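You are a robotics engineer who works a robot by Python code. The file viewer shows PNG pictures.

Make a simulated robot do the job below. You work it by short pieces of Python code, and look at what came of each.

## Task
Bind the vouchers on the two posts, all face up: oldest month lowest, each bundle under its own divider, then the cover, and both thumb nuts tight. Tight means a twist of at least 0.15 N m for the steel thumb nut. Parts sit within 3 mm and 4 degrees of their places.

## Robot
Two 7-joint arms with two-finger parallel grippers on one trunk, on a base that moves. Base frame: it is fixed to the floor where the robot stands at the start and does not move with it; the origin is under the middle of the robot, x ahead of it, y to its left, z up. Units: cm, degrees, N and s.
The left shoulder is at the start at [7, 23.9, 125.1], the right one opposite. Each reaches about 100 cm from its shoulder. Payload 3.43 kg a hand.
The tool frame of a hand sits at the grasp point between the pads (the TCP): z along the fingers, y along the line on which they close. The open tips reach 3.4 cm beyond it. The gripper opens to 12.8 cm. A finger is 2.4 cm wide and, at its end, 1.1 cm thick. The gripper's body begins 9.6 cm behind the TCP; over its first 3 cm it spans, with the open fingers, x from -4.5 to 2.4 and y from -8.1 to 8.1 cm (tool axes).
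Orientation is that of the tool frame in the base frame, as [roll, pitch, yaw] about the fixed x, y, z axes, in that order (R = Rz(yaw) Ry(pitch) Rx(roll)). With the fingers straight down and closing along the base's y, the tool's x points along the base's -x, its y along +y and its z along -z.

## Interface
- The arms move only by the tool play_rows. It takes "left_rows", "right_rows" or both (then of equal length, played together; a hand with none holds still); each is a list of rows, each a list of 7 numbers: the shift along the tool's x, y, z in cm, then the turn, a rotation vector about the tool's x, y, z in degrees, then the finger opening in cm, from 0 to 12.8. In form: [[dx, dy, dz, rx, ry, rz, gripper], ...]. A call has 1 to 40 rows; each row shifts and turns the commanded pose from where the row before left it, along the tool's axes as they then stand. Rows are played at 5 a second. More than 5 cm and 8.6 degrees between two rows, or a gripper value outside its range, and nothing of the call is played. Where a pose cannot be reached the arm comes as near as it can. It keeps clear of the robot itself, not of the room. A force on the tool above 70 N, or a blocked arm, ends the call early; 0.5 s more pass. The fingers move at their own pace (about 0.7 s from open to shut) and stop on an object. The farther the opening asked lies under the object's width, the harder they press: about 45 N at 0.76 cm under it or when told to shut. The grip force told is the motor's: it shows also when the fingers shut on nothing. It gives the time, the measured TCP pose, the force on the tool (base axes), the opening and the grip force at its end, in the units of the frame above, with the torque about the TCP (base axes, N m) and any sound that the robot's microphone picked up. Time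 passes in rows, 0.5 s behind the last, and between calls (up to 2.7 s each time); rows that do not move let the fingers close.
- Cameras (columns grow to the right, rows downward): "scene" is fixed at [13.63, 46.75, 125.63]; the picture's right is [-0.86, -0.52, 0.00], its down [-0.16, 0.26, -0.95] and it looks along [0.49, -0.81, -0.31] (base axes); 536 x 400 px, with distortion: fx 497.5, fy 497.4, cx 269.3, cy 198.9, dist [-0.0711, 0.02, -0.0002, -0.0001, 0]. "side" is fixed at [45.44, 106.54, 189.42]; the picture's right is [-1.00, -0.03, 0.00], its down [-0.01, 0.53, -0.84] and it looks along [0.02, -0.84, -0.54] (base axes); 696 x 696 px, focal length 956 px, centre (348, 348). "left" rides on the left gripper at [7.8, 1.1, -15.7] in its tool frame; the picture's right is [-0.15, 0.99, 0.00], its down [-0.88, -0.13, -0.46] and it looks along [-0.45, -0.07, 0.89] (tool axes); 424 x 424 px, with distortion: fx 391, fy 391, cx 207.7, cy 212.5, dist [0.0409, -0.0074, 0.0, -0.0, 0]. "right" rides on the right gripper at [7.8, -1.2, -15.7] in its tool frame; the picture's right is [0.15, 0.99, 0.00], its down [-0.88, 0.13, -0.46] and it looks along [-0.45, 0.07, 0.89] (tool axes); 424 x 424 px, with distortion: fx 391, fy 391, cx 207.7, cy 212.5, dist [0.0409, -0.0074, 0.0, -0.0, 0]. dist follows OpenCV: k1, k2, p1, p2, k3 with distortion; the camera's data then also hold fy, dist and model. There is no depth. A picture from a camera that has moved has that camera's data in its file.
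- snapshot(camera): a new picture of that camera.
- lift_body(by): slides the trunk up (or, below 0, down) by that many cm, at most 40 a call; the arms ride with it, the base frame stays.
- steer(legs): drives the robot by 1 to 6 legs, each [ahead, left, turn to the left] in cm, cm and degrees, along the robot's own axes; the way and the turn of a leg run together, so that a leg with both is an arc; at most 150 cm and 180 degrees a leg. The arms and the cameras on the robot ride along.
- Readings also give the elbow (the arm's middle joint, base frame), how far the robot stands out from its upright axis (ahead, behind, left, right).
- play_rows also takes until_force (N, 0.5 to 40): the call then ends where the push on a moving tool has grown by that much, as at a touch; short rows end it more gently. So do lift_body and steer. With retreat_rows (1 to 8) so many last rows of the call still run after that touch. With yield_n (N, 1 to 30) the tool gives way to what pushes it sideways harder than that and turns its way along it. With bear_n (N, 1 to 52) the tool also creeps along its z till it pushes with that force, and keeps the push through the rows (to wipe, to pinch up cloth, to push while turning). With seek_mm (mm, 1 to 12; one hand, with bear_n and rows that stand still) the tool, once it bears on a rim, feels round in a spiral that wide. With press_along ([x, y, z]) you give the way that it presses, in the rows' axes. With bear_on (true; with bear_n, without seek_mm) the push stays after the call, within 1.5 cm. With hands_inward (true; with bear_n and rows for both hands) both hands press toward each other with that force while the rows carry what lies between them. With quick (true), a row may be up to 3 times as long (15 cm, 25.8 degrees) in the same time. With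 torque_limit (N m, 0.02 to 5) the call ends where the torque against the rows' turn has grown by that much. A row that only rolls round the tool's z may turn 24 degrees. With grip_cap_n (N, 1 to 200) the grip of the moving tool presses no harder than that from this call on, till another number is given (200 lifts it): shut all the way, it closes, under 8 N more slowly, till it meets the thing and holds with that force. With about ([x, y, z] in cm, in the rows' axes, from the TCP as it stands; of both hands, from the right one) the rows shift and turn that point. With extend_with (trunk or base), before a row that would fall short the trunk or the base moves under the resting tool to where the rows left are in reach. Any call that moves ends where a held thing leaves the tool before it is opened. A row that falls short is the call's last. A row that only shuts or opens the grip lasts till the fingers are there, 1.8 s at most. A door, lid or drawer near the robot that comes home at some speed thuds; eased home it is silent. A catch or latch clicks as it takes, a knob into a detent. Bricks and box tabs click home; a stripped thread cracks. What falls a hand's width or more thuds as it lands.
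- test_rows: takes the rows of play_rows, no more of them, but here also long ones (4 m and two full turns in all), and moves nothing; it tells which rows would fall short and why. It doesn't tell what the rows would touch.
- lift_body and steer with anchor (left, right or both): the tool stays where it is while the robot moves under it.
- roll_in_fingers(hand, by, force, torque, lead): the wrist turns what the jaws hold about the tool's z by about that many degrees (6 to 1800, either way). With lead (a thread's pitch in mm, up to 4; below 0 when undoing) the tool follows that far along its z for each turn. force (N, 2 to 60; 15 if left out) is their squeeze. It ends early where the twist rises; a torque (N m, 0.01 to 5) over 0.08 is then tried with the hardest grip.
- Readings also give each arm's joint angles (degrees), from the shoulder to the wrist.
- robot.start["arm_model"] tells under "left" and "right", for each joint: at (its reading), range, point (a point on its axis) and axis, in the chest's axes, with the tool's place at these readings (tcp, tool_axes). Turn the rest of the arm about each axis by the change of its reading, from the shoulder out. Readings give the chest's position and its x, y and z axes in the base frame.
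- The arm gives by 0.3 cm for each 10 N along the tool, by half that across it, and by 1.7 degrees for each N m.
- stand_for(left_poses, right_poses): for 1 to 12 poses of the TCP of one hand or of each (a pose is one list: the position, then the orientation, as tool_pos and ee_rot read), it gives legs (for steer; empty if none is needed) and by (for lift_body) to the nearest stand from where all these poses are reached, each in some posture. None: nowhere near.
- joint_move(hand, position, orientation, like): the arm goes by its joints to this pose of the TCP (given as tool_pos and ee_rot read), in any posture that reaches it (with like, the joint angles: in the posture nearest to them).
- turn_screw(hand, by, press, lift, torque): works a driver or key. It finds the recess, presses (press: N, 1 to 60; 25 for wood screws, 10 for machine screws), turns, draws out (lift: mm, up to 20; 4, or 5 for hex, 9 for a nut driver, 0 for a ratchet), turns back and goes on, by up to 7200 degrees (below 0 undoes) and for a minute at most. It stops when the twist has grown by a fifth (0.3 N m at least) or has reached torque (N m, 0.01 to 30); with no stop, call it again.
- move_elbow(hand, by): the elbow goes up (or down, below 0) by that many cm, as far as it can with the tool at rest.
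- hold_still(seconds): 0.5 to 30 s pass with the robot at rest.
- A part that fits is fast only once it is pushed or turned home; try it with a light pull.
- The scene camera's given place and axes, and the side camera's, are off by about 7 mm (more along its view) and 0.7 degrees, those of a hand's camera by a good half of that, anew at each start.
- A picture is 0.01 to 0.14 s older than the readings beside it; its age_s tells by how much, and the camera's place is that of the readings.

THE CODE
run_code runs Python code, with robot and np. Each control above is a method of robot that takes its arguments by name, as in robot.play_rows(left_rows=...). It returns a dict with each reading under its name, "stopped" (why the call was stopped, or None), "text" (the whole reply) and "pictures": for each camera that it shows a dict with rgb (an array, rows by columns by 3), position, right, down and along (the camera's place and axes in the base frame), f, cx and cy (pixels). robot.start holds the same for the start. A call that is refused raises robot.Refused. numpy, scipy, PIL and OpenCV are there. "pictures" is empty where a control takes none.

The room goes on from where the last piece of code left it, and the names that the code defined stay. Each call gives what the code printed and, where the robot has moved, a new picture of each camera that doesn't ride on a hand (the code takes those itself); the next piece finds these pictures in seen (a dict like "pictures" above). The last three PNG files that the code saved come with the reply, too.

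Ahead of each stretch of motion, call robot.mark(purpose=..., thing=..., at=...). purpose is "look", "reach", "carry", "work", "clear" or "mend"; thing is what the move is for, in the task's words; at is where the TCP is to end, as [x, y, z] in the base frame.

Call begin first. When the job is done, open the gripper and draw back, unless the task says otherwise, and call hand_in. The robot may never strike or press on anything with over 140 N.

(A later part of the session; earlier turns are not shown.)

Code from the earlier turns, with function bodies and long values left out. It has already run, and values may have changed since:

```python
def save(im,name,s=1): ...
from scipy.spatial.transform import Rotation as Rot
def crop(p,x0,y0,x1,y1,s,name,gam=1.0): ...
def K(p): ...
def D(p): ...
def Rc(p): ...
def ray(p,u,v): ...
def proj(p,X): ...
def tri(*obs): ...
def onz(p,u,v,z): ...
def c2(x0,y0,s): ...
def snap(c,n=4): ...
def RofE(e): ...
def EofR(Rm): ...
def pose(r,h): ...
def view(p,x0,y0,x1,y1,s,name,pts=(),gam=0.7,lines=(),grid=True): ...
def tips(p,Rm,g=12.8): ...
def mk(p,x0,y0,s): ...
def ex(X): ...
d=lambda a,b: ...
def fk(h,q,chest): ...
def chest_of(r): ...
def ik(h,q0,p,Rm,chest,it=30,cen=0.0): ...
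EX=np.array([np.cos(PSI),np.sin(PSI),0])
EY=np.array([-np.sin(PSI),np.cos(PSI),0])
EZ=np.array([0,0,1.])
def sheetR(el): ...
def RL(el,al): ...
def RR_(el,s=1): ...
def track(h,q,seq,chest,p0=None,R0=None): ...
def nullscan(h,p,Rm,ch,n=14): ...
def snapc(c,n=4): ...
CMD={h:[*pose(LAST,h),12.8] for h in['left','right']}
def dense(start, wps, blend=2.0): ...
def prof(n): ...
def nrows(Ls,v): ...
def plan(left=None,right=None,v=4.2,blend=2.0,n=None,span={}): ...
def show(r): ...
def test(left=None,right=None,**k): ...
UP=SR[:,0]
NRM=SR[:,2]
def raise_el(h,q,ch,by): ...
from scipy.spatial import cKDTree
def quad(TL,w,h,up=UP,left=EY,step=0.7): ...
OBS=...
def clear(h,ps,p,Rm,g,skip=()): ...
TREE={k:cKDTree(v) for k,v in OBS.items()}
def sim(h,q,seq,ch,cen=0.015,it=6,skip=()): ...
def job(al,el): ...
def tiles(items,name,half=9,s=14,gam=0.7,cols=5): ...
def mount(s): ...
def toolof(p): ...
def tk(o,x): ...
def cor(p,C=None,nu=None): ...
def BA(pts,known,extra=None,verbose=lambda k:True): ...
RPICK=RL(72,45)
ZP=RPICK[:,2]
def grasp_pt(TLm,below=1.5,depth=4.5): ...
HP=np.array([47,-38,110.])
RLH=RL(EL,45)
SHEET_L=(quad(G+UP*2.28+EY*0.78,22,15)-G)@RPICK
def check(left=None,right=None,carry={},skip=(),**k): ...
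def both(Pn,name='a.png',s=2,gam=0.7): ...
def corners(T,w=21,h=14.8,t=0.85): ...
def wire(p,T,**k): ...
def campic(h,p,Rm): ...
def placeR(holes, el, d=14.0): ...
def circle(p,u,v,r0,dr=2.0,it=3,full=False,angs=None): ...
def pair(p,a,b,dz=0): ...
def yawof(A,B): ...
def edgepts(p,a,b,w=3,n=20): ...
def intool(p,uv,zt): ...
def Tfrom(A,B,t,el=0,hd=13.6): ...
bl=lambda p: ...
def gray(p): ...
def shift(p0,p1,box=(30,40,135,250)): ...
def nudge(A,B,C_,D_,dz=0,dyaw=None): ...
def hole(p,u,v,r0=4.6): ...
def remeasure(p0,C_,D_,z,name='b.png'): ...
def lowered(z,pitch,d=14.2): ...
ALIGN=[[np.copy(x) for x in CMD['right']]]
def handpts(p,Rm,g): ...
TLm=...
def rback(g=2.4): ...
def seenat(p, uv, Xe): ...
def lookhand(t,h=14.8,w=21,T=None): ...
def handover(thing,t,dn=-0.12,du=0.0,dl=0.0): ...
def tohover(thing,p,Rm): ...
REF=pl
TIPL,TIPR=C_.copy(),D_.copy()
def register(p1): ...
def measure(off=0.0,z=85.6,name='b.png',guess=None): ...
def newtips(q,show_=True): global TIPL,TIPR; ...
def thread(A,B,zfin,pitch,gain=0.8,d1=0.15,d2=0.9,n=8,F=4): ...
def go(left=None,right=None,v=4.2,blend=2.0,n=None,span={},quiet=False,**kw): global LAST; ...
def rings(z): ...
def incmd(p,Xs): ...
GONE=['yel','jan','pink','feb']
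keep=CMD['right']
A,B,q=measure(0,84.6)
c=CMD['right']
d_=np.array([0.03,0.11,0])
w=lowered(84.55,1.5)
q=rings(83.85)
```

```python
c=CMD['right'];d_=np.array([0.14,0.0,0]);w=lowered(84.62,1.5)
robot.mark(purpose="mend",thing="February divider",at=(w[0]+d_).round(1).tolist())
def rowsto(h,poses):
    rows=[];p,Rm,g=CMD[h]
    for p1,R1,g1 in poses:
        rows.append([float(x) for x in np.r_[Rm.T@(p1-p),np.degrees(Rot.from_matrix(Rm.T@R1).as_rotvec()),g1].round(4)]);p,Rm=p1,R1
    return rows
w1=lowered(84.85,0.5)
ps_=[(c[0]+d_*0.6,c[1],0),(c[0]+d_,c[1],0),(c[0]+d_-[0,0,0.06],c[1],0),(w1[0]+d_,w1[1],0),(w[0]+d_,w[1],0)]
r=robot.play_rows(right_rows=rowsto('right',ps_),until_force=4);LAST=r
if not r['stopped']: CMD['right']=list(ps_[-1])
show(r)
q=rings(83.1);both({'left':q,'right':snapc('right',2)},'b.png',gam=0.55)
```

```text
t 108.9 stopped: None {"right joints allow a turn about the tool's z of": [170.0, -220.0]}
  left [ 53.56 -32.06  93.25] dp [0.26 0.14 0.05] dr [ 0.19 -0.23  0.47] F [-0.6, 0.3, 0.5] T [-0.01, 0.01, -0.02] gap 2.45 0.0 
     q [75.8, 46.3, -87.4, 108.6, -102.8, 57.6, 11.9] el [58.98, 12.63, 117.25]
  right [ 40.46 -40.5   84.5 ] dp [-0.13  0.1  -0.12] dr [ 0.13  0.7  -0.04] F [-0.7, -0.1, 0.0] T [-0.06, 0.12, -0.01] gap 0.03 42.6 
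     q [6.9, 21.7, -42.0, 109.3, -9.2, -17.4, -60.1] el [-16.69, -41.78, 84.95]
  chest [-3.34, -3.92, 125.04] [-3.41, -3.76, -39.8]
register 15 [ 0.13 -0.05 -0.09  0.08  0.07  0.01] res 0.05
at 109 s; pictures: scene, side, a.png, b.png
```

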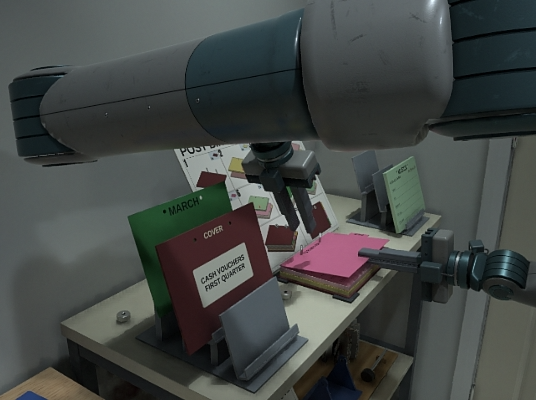

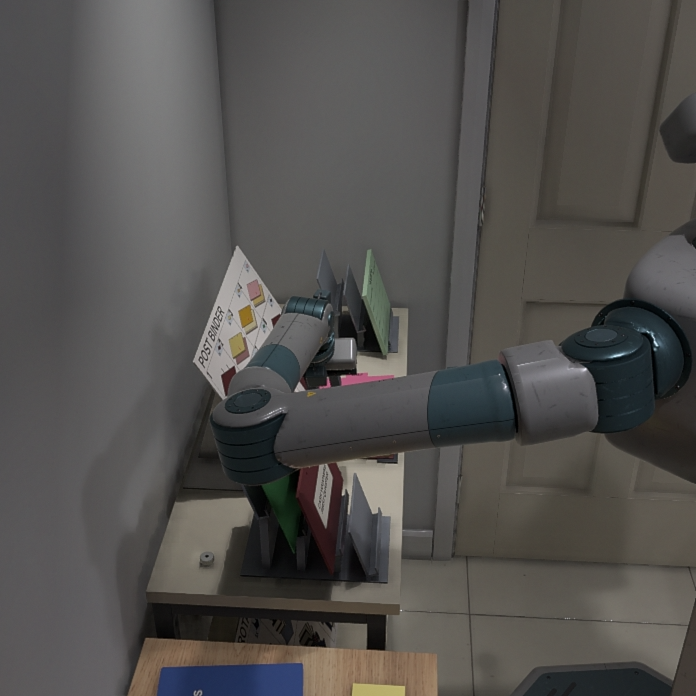

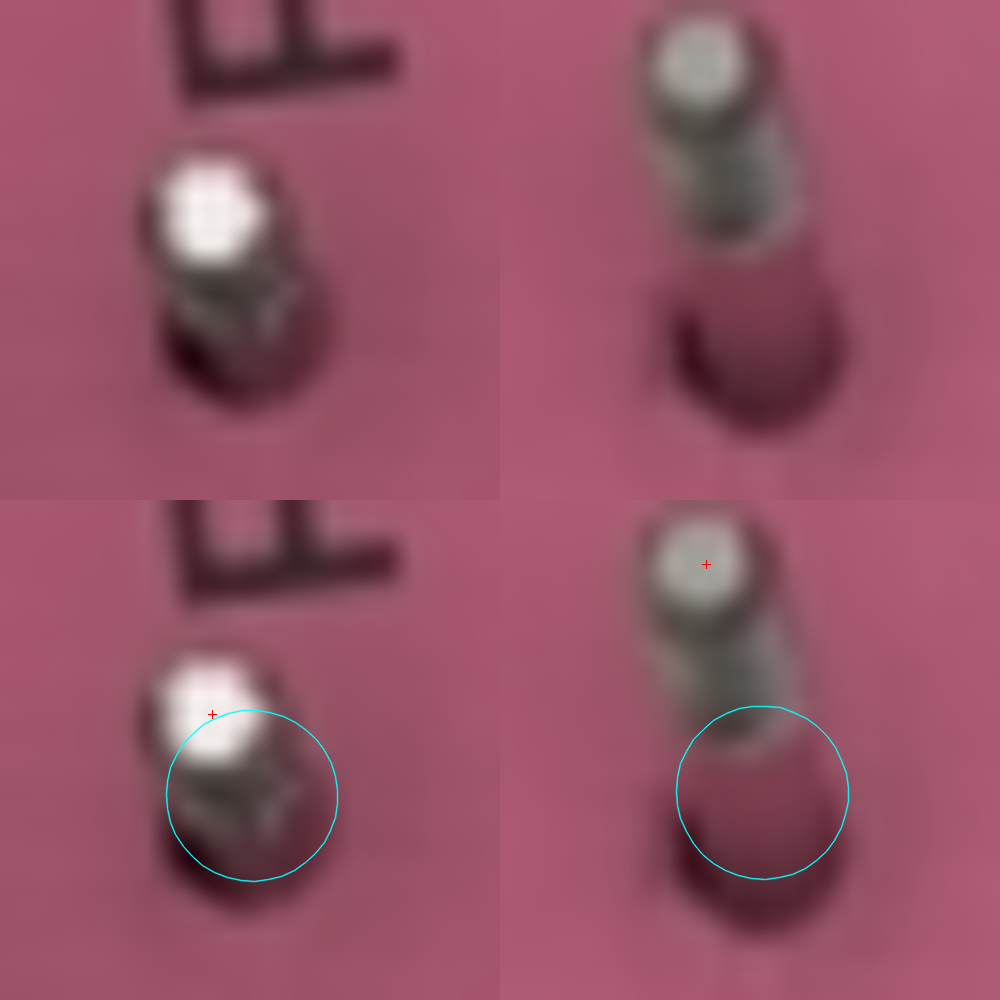

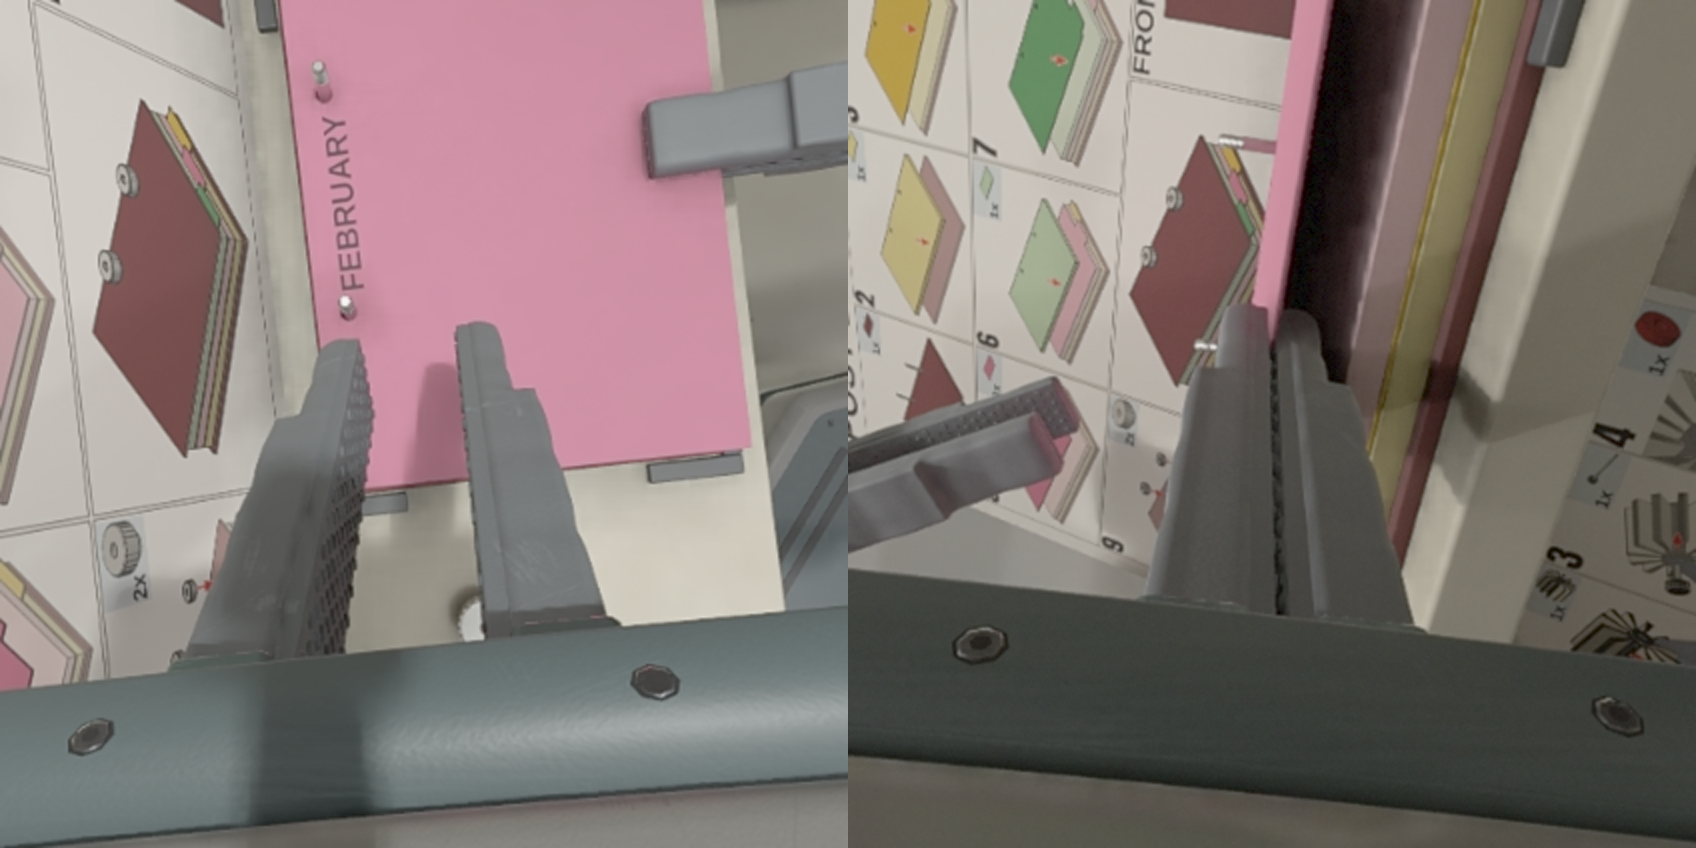

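```python
CMD['right'][0]=CMD['right'][0]+[0,0.05,-0.2];CMD['right'][1]=Rot.from_rotvec(np.radians([0.1,0.75,0])).as_matrix()@CMD['right'][1]
c=CMD['right'];robot.mark(purpose="clear",thing="February divider",at=(c[0]-EX*5.5).round(1).tolist())
r=go(right=[(c[0],c[1],0.55)],n=1)
print(toolof(q)[0],toolof(REF)[0])
CMD['left'][0]=CMD['left'][0]+[0.22,0.1,-0.05]
G=grasp_pt(TLm['grn'])+NRM*0.06
wl=[([49,-47,98],RL(76,50),2.6),(G-ZP*8,RPICK,2.6),(G,RPICK,2.6)]
check(wl,rback(2.8),skip=GONE+['grn'],blend={'left':1.5,'right':0.7},n=18)
```

```text
t 109.4 stopped: None {'left_mean force': [-0.17, 0.22, 0.18], 'right_mean force': [-1.25, -0.3, -0.4], "right joints allow a turn about the tool's z of": [170.0, -220.0]}
  left [ 53.57 -32.04  93.25] dp [0.27 0.16 0.05] dr [ 0.19 -0.23  0.47] F [-0.7, -0.6, -0.1] T [-0.02, 0.02, -0.01] gap 2.45 0.0 
     q [75.8, 46.3, -87.4, 108.6, -102.8, 57.6, 11.9] el [58.98, 12.63, 117.25]
  right [ 40.56 -40.55  84.55] dp [-0.03  0.    0.13] dr [ 0.22 -0.26 -0.14] F [-0.2, -0.1, 1.1] T [0.0, -0.01, -0.03] gap 0.64 0.0 
     q [6.7, 21.5, -41.9, 109.1, -9.3, -16.9, -60.1] el [-16.5, -41.68, 84.89]
  chest [-3.33, -3.9, 125.04] [-3.41, -3.76, -39.8]
[ 53.59 -32.05  93.24] [ 53.31 -32.17  93.4 ]
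left 18 rows q [ 70.   7. -79.  60. -91.  43.  -3.] err 0.000 j6 43 57 elbow [ 50. -14. 111.] [((2.0, 18), 'rkgrn/finger'), ((2.3, 16), 'rkyel/finger'), ((3.8, 0), 'mar/body'), ((5.1, 0), 'cov/body'), ((5.6, 11), 'mar/arm')]
right 18 rows q [ -3.  17. -19. 108.  -9.  29. -60.] err 0.000 j6 -16 29 elbow [-20. -36.  84.] [((14.7, 0), 'sign/finger'), ((22.5, 0), 'cov/finger'), ((22.6, 14), 'rkgrn/finger'), ((23.9, 0), 'mar/finger'), ((24.7, 18), 'rkgrn/body')]
between hands [10.  10.  10.3 10.8 11.8 11.4 10.8 10.4 10.4 11.  11.5 12.2 12.2 11.7
 11.2 10.   9.7  9.4  9.3]
every row is in reach
at 109 s; pictures: scene, side
```

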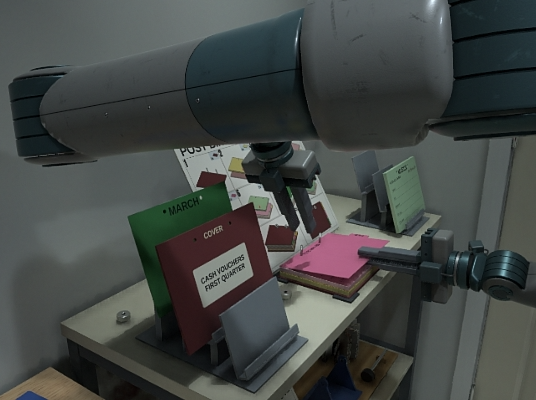

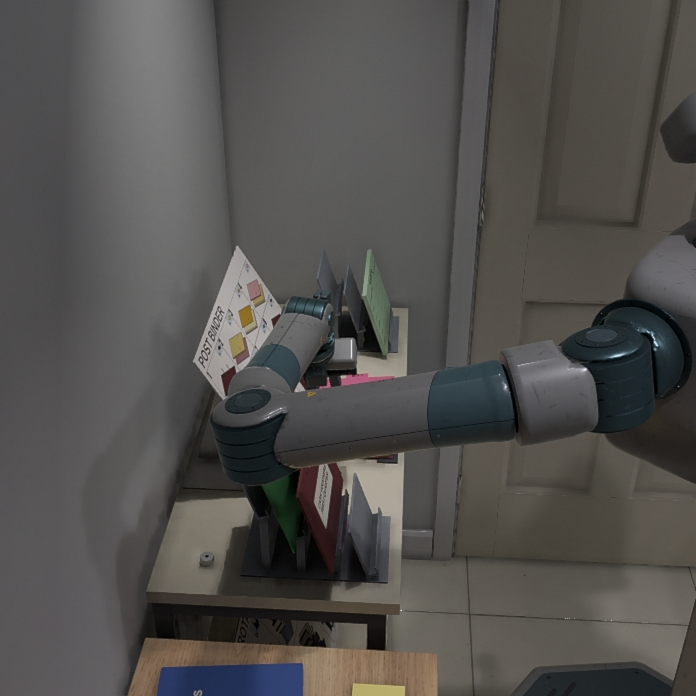

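```python
robot.mark(purpose="reach",thing="March bundle",at=G.round(1).tolist())
r=go(wl,rback(2.8),blend={'left':1.5,'right':0.7},n=18)
P10={c:snapc(c,3) for c in['left','scene']}
view(P10['left'],0,0,424,424,2,'a.png');view(P10['scene'],270,215,420,315,6,'b.png')
```

```text
t 114.1 stopped: None {"left joints allow a turn about the tool's z of": [170.0, -170.0], "right joints allow a turn about the tool's z of": [300.0, -150.0]}
  left [ 46.8  -64.01  92.68] dp [ 0.25 -0.1  -0.05] dr [ 0.38 -0.42  0.28] F [-0.1, 0.0, 0.0] T [0.04, 0.02, 0.01] gap 2.45 0.1 
     q [70.4, 7.8, -78.3, 61.3, -92.9, 43.6, -1.2] el [49.81, -13.57, 111.42]
  right [ 31.54 -47.11  99.47] dp [-0.01  0.02  0.04] dr [ 0.49 -0.22 -0.  ] F [0.1, 0.1, 0.1] T [0.01, 0.01, -0.02] gap 2.84 0.0 
     q [-3.2, 16.5, -19.1, 108.6, -10.1, 28.8, -59.3] el [-19.9, -35.48, 83.7]
  chest [-3.33, -3.93, 125.03] [-3.41, -3.76, -39.8]
at 114 s; pictures: scene, side, a.png, b.png
```

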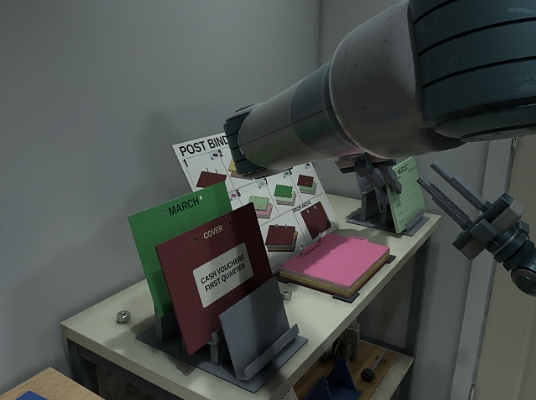

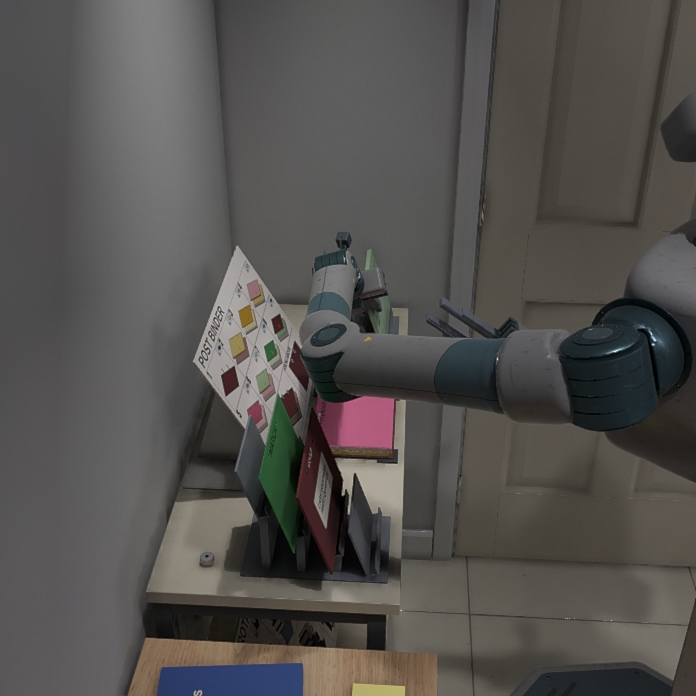

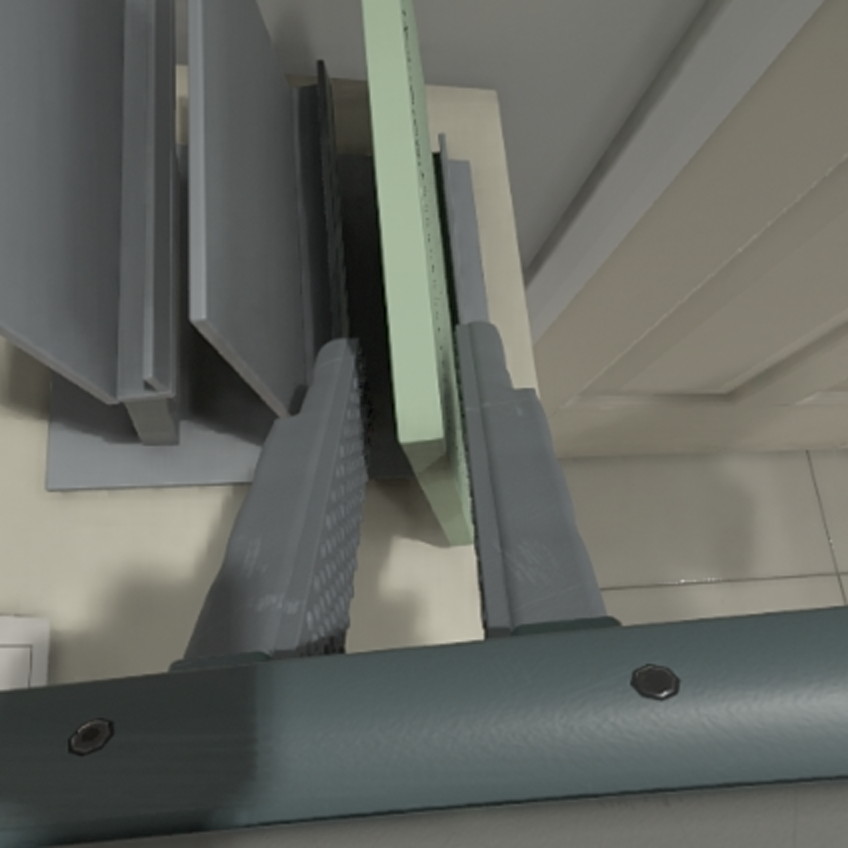

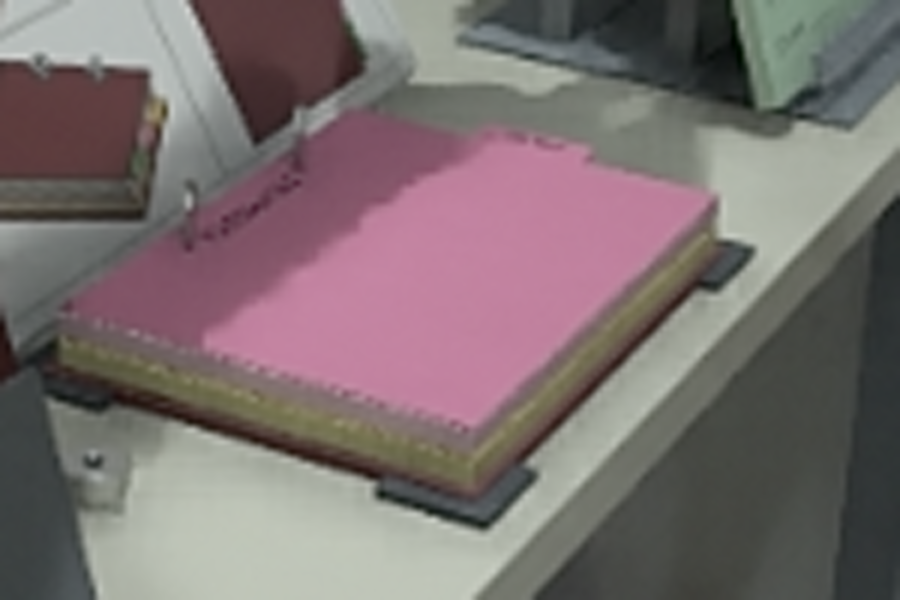

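```python
CMD['left'][0]=CMD['left'][0]+[0.25,-0.1,-0.1];CMD['left'][1]=Rot.from_rotvec(np.radians([0.15,-0.2,0.1])).as_matrix()@CMD['left'][1]
r=robot.play_rows(left_rows=rowsto('left',[(G,RPICK,2.0),(G,RPICK,0)]));LAST=r;CMD['left']=[G,RPICK,0];show(r)
GONE=['yel','jan','pink','feb','grn']
OBS['stack']=np.vstack([quad([56.7,-30.2,83.6],22.5,15.5,EX),quad([55.13,-36.75,84.9],8,1,EZ)]);TREE['stack']=cKDTree(OBS['stack'])
wl=[(G+UP*4+NRM*0.4,RPICK,0),(G+UP*11+EY*7+NRM*1.0,RL(68,45),0),(HP+[2,-5,-0.5],RL(42,45),0),(HP,RLH,0)]
check(wl,[tuple(CMD['right'])],carry={'left':SHEET_L},skip=GONE+['rkgrn'],blend=1.3,v=3.0)
```

```text
t 114.8 stopped: None {"left joints allow a turn about the tool's z of": [170.0, -170.0]}
  left [ 46.39 -63.94  92.8 ] dp [-0.16 -0.03  0.07] dr [0.23 0.15 0.05] F [-3.9, -1.7, 1.5] T [0.0, 0.05, -0.08] gap 0.84 44.8 
     q [70.2, 7.9, -78.1, 61.5, -92.4, 43.7, -1.4] el [50.19, -13.73, 111.32]
  right [ 31.49 -47.13  99.46] dp [-0.06  0.    0.03] dr [ 0.49 -0.22 -0.  ] F [0.0, 0.1, -0.5] T [0.01, 0.01, 0.03] gap 2.84 0.1 
     q [-3.2, 16.4, -19.1, 108.5, -10.1, 28.8, -59.3] el [-19.9, -35.48, 83.7]
  chest [-3.45, -4.01, 125.09] [-3.42, -3.76, -39.8]
left 15 rows q [ 65.  42. -61.  99. -59.  56.  12.] err 0.000 j6 43 56 elbow [ 58.  11. 112.] [((3.6, 0), 'rkyel/finger'), ((4.7, 0), 'rkyel/sheet'), ((4.7, 11), 'mar/arm'), ((5.5, 0), 'cov/arm'), ((7.3, 0), 'rkpink/finger')]
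right 15 rows q [ -3.  17. -19. 108. -10.  29. -59.] err 0.000 j6 29 29 elbow [-20. -36.  84.] [((14.5, 15), 'stack/body'), ((14.8, 0), 'stack/finger'), ((20.6, 15), 'stack/arm'), ((24.8, 0), 'rkyel/finger'), ((27.9, 15), 'rkpink/finger')]
between hands [ 9.3  9.6 10.4 11.1 11.9 13.1 13.4 11.1  8.6  6.5  5.   4.   3.4  3.2
  3.3  3.4]
every row is in reach
at 115 s; pictures: scene, side
```

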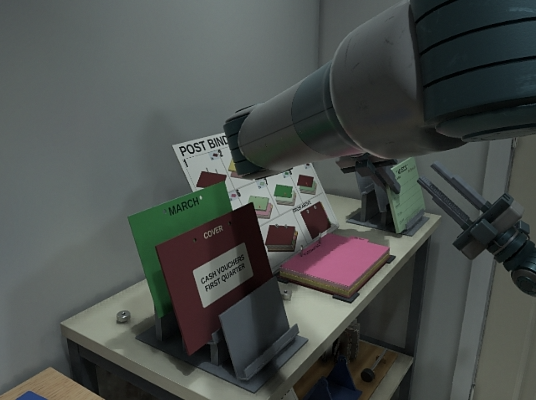

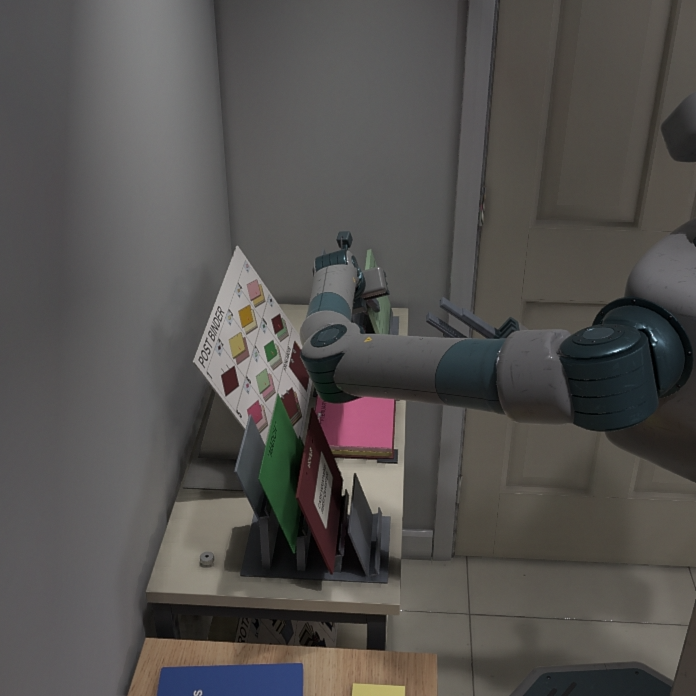

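```python
robot.mark(purpose="carry",thing="March bundle",at=HP.tolist())
r=go(wl,blend=1.3,v=3.0)
Pn=lookhand(0.82)
```

```text
t 118.9 stopped: None {"left joints allow a turn about the tool's z of": [190.0, -230.0]}
  left [ 46.93 -38.02 109.92] dp [-0.07 -0.02 -0.08] dr [-0.    0.05  0.36] F [1.1, 0.8, -3.6] T [0.17, -0.09, 0.02] gap 0.84 44.9 
     q [65.5, 43.0, -61.6, 100.6, -59.3, 54.3, 13.0] el [58.22, 11.26, 112.88]
  right [ 31.48 -46.96  99.58] dp [-0.07  0.17  0.15] dr [ 0.4  -0.11  0.1 ] F [0.5, -0.1, -0.5] T [0.02, -0.02, -0.01] gap 2.84 0.0 
     q [-3.1, 16.5, -19.1, 108.6, -10.1, 28.7, -59.3] el [-20.03, -35.79, 83.64]
  chest [-3.3, -3.75, 124.99] [-3.41, -3.76, -39.8]
at 119 s; pictures: scene, side, a.png
```

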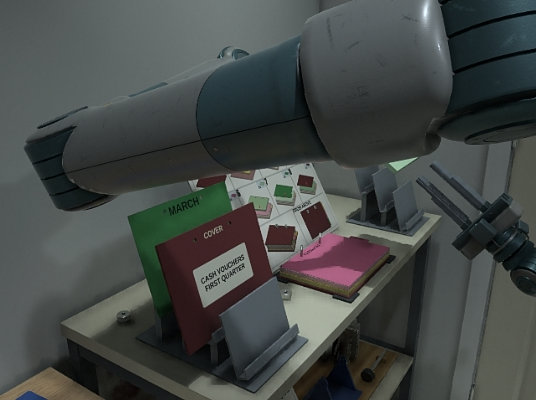

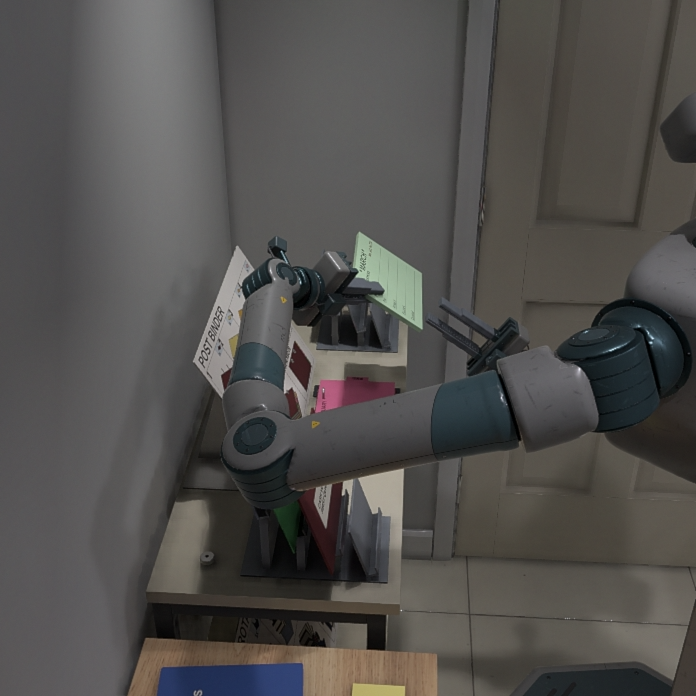

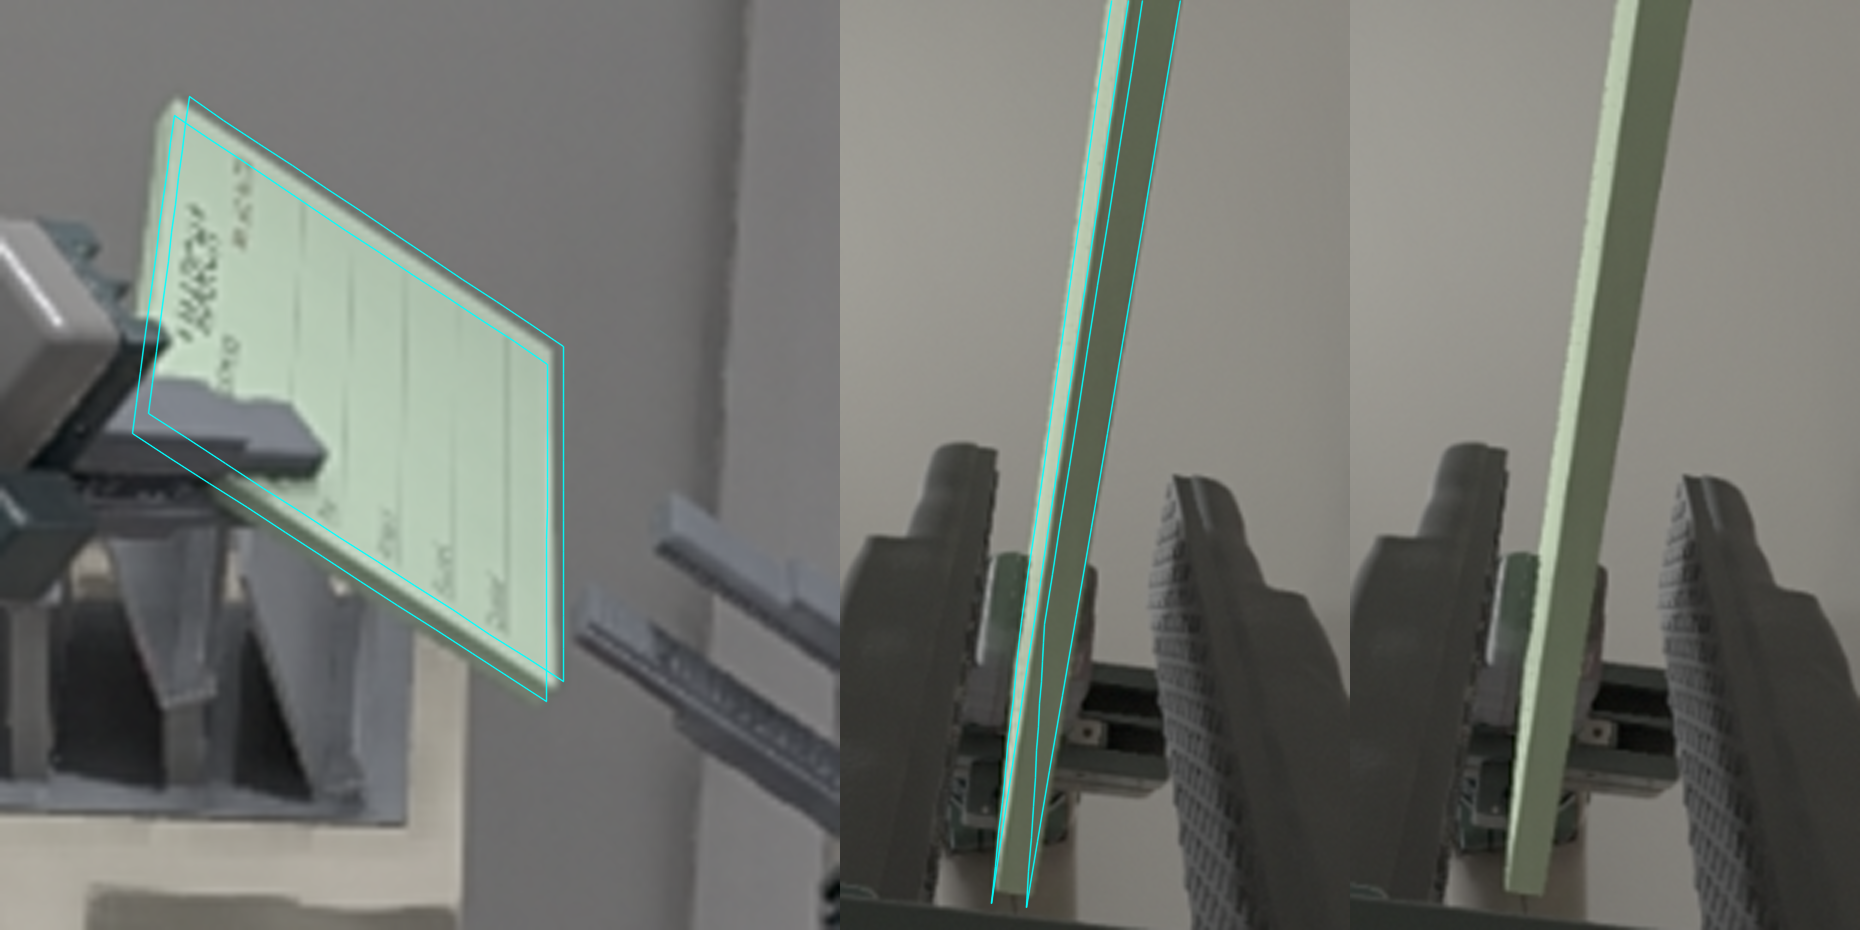

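```python
handover("March bundle",0.82,dn=-0.14,du=0.15,dl=-0.05)
RP=lambda d:Rot.from_rotvec(EY*np.radians(d)).as_matrix()@ALIGN[0][1]
CMD['right'][1]=Rot.from_rotvec(np.radians([0.25,0,0])).as_matrix()@CMD['right'][1]
r=tohover("March bundle",np.array([40.55,-40.55,86.05+0.37])-EX*1.9,RP(1.5))
A,B,q=measure(1.9,86.2);newtips(q)
```

```text
t 121.6 stopped: None {'left_mean force': [-0.16, 0.0, -2.06], 'right_mean force': [0.45, -0.27, 0.1], "right joints allow a turn about the tool's z of": [300.0, -150.0]}
  left [ 46.93 -38.01 109.94] dp [-0.07 -0.01 -0.06] dr [-0.24 -0.14  0.36] F [0.1, -0.3, -2.4] T [0.1, -0.12, -0.04] gap 0.84 44.7 
     q [65.5, 43.0, -61.6, 100.7, -59.4, 54.2, 12.9] el [58.21, 11.39, 112.59]
  right [ 36.31 -47.35 102.75] dp [0.06 0.01 0.19] dr [-0.  -0.1 -0.1] F [0.4, -0.2, 0.5] T [0.06, 0.07, 0.01] gap 0.82 44.4 
     q [3.5, 14.3, -21.5, 107.7, -11.2, 23.0, -58.4] el [-15.01, -37.22, 83.5]
  chest [-3.27, -3.76, 124.99] [-3.41, -3.76, -39.8]
t 122.2 stopped: None {'left_mean force': [-0.02, 0.09, -1.08], 'right_mean force': [-0.15, -0.09, -0.2], "left joints allow a turn about the tool's z of": [190.0, -230.0]}
  left [ 46.94 -38.01 109.96] dp [-0.06 -0.01 -0.04] dr [-0.24 -0.14  0.36] F [-0.3, -1.0, 0.0] T [-0.06, -0.03, -0.01] gap 2.35 0.1 
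     q [65.5, 43.0, -61.6, 100.6, -59.3, 54.3, 13.0] el [58.21, 11.39, 112.59]
  right [ 36.24 -47.37 102.61] dp [-0.01 -0.01  0.05] dr [-0.1  0.   0.1] F [0.5, 0.3, 0.0] T [-0.02, 0.15, -0.02] gap 0.82 45.4 
     q [3.4, 14.5, -21.5, 107.8, -11.2, 22.9, -58.4] el [-15.24, -37.44, 83.79]
  chest [-3.28, -3.76, 124.99] [-3.41, -3.76, -39.8]
t 126.7 stopped: None {"left joints allow a turn about the tool's z of": [180.0, -190.0], "right joints allow a turn about the tool's z of": [200.0, -210.0]}
  left [ 53.08 -31.97  93.19] dp [-0.22  0.23 -0.01] dr [-0.02  0.04  0.33] F [-0.4, 0.2, -0.4] T [0.0, 0.01, -0.02] gap 2.35 0.0 
     q [68.6, 45.6, -77.6, 109.1, -105.3, 63.4, 10.9] el [58.42, 12.49, 114.13]
  right [ 38.56 -40.42  86.44] dp [-0.09  0.06  0.02] dr [ 0.1   0.1  -0.25] F [-0.3, -0.4, -0.9] T [0.01, 0.14, 0.0] gap 0.82 44.8 
     q [3.6, 22.4, -39.7, 111.7, -13.8, -12.7, -56.9] el [-19.01, -40.82, 85.01]
  chest [-3.29, -3.72, 124.94] [-3.41, -3.76, -39.8]
register 14 [ 0.01  0.01 -0.02 -0.2  -0.1   0.01] res 0.04
[[195.93, 144.06, 4.52, 0.03], [181.0, 20.83, 4.65, 0.05]]
hole - tip  L [-2.16  0.06  1.21]  R [-2.1   0.04  1.21] yaw 0.45
tips [ 55.13 -36.74  84.84] [ 54.79 -44.72  84.84] moved [0.   0.01 0.  ] [-0.01  0.    0.  ] spacing 7.99
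at 127 s; pictures: scene, side, b.png, c.png
```

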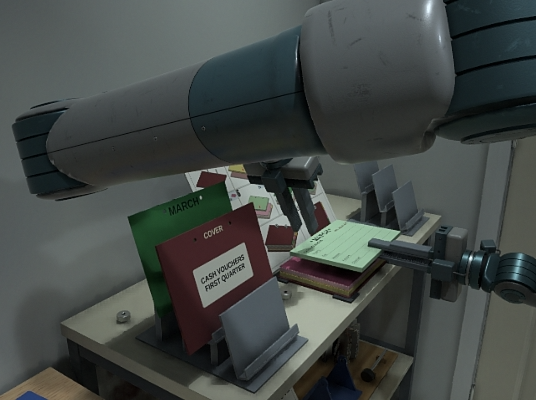

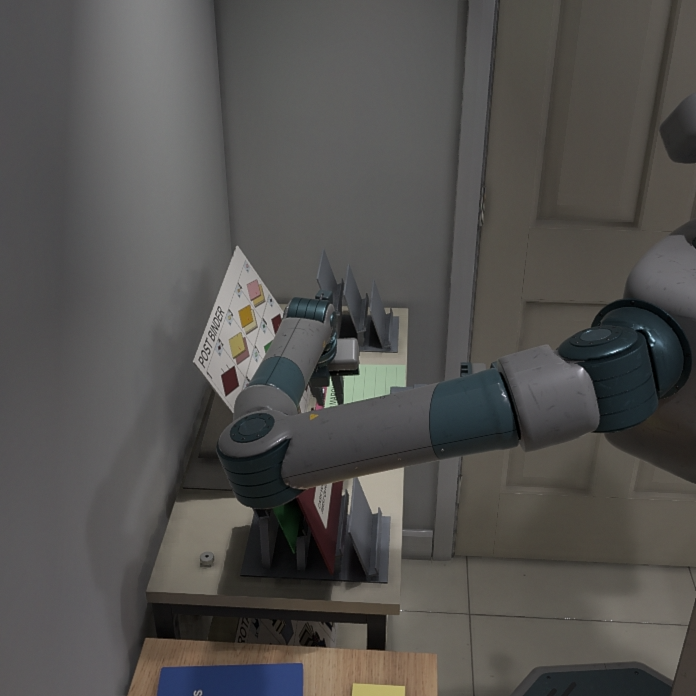

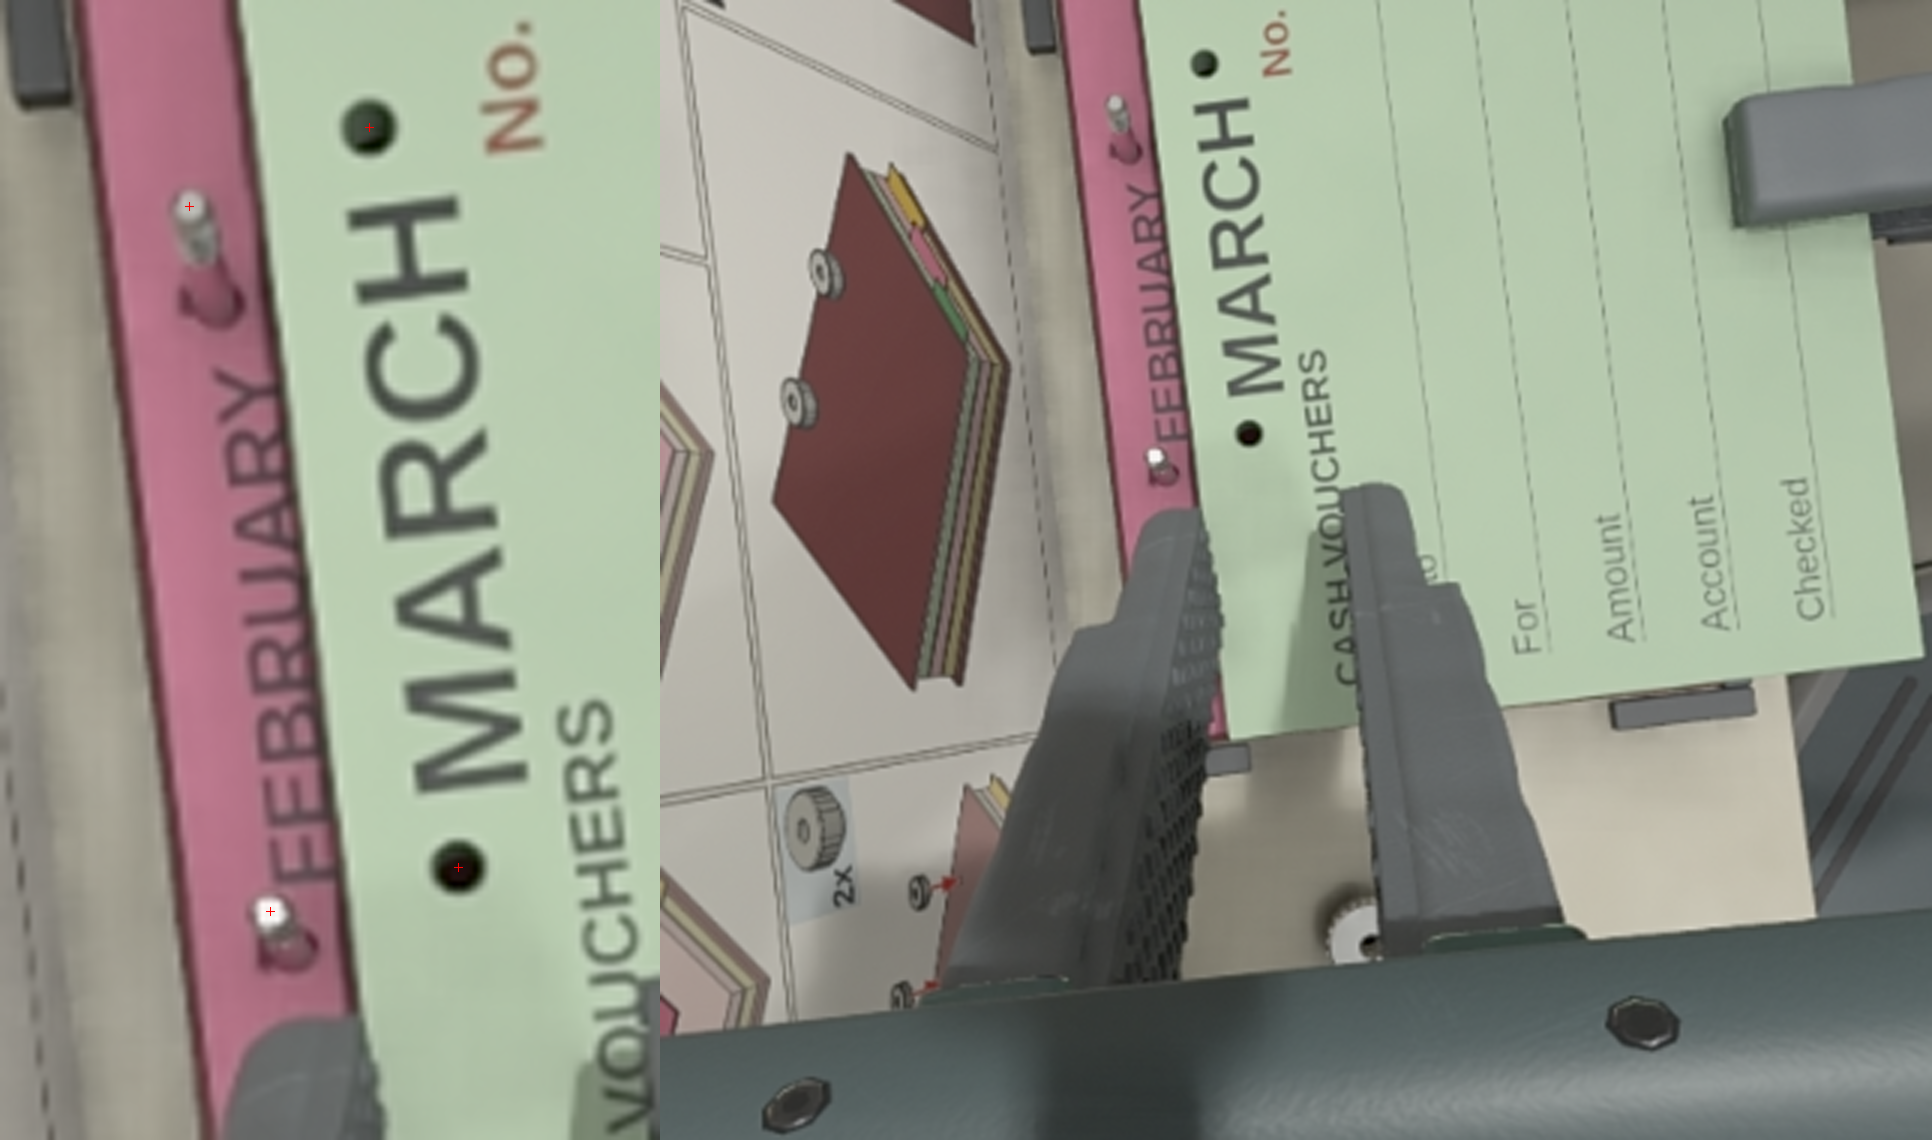

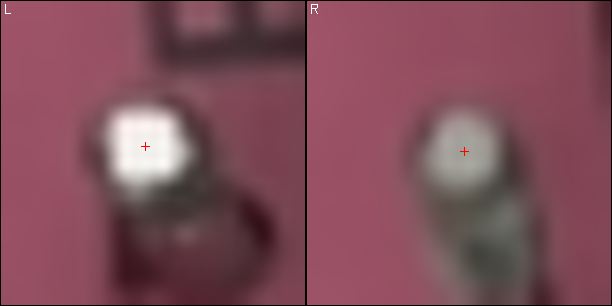

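```python
robot.mark(purpose="carry",thing="March bundle",at=[40.8,-40.5,84.75])
w=nudge(A,B,TIPL,TIPR,0.0,dyaw=-0.3);w=(w[0]+[0.02,-0.04,0],w[1],0)
r=go(right=[w],n=4)
A,B,q=measure(0,86.05)
```

```text
t 127.9 stopped: None {"right joints allow a turn about the tool's z of": [190.0, -220.0]}
  left [ 53.07 -31.99  93.22] dp [-0.23  0.21  0.02] dr [0.08 0.04 0.33] F [-0.1, -0.7, 0.6] T [-0.02, -0.01, -0.04] gap 2.35 0.0 
     q [68.7, 45.6, -77.6, 109.2, -105.3, 63.4, 10.9] el [58.42, 12.49, 114.13]
  right [ 40.66 -40.52  86.48] dp [-0.14 -0.04  0.06] dr [0.1  0.1  0.15] F [0.0, -0.4, 0.3] T [0.02, 0.13, 0.0] gap 0.82 44.7 
     q [6.3, 20.9, -40.7, 109.2, -13.5, -13.0, -56.8] el [-17.01, -41.22, 84.74]
  chest [-3.28, -3.74, 124.94] [-3.41, -3.76, -39.8]
register 13 [ 0.05 -0.05 -0.05 -0.02 -0.08  0.01] res 0.06
[[163.32, 146.14, 4.65, 0.07], [148.17, 21.85, 4.66, 0.03]]
hole - tip  L [-0.04 -0.12  1.3 ]  R [ 0.04 -0.13  1.3 ] yaw 0.52
at 128 s; pictures: scene, side, b.png
```

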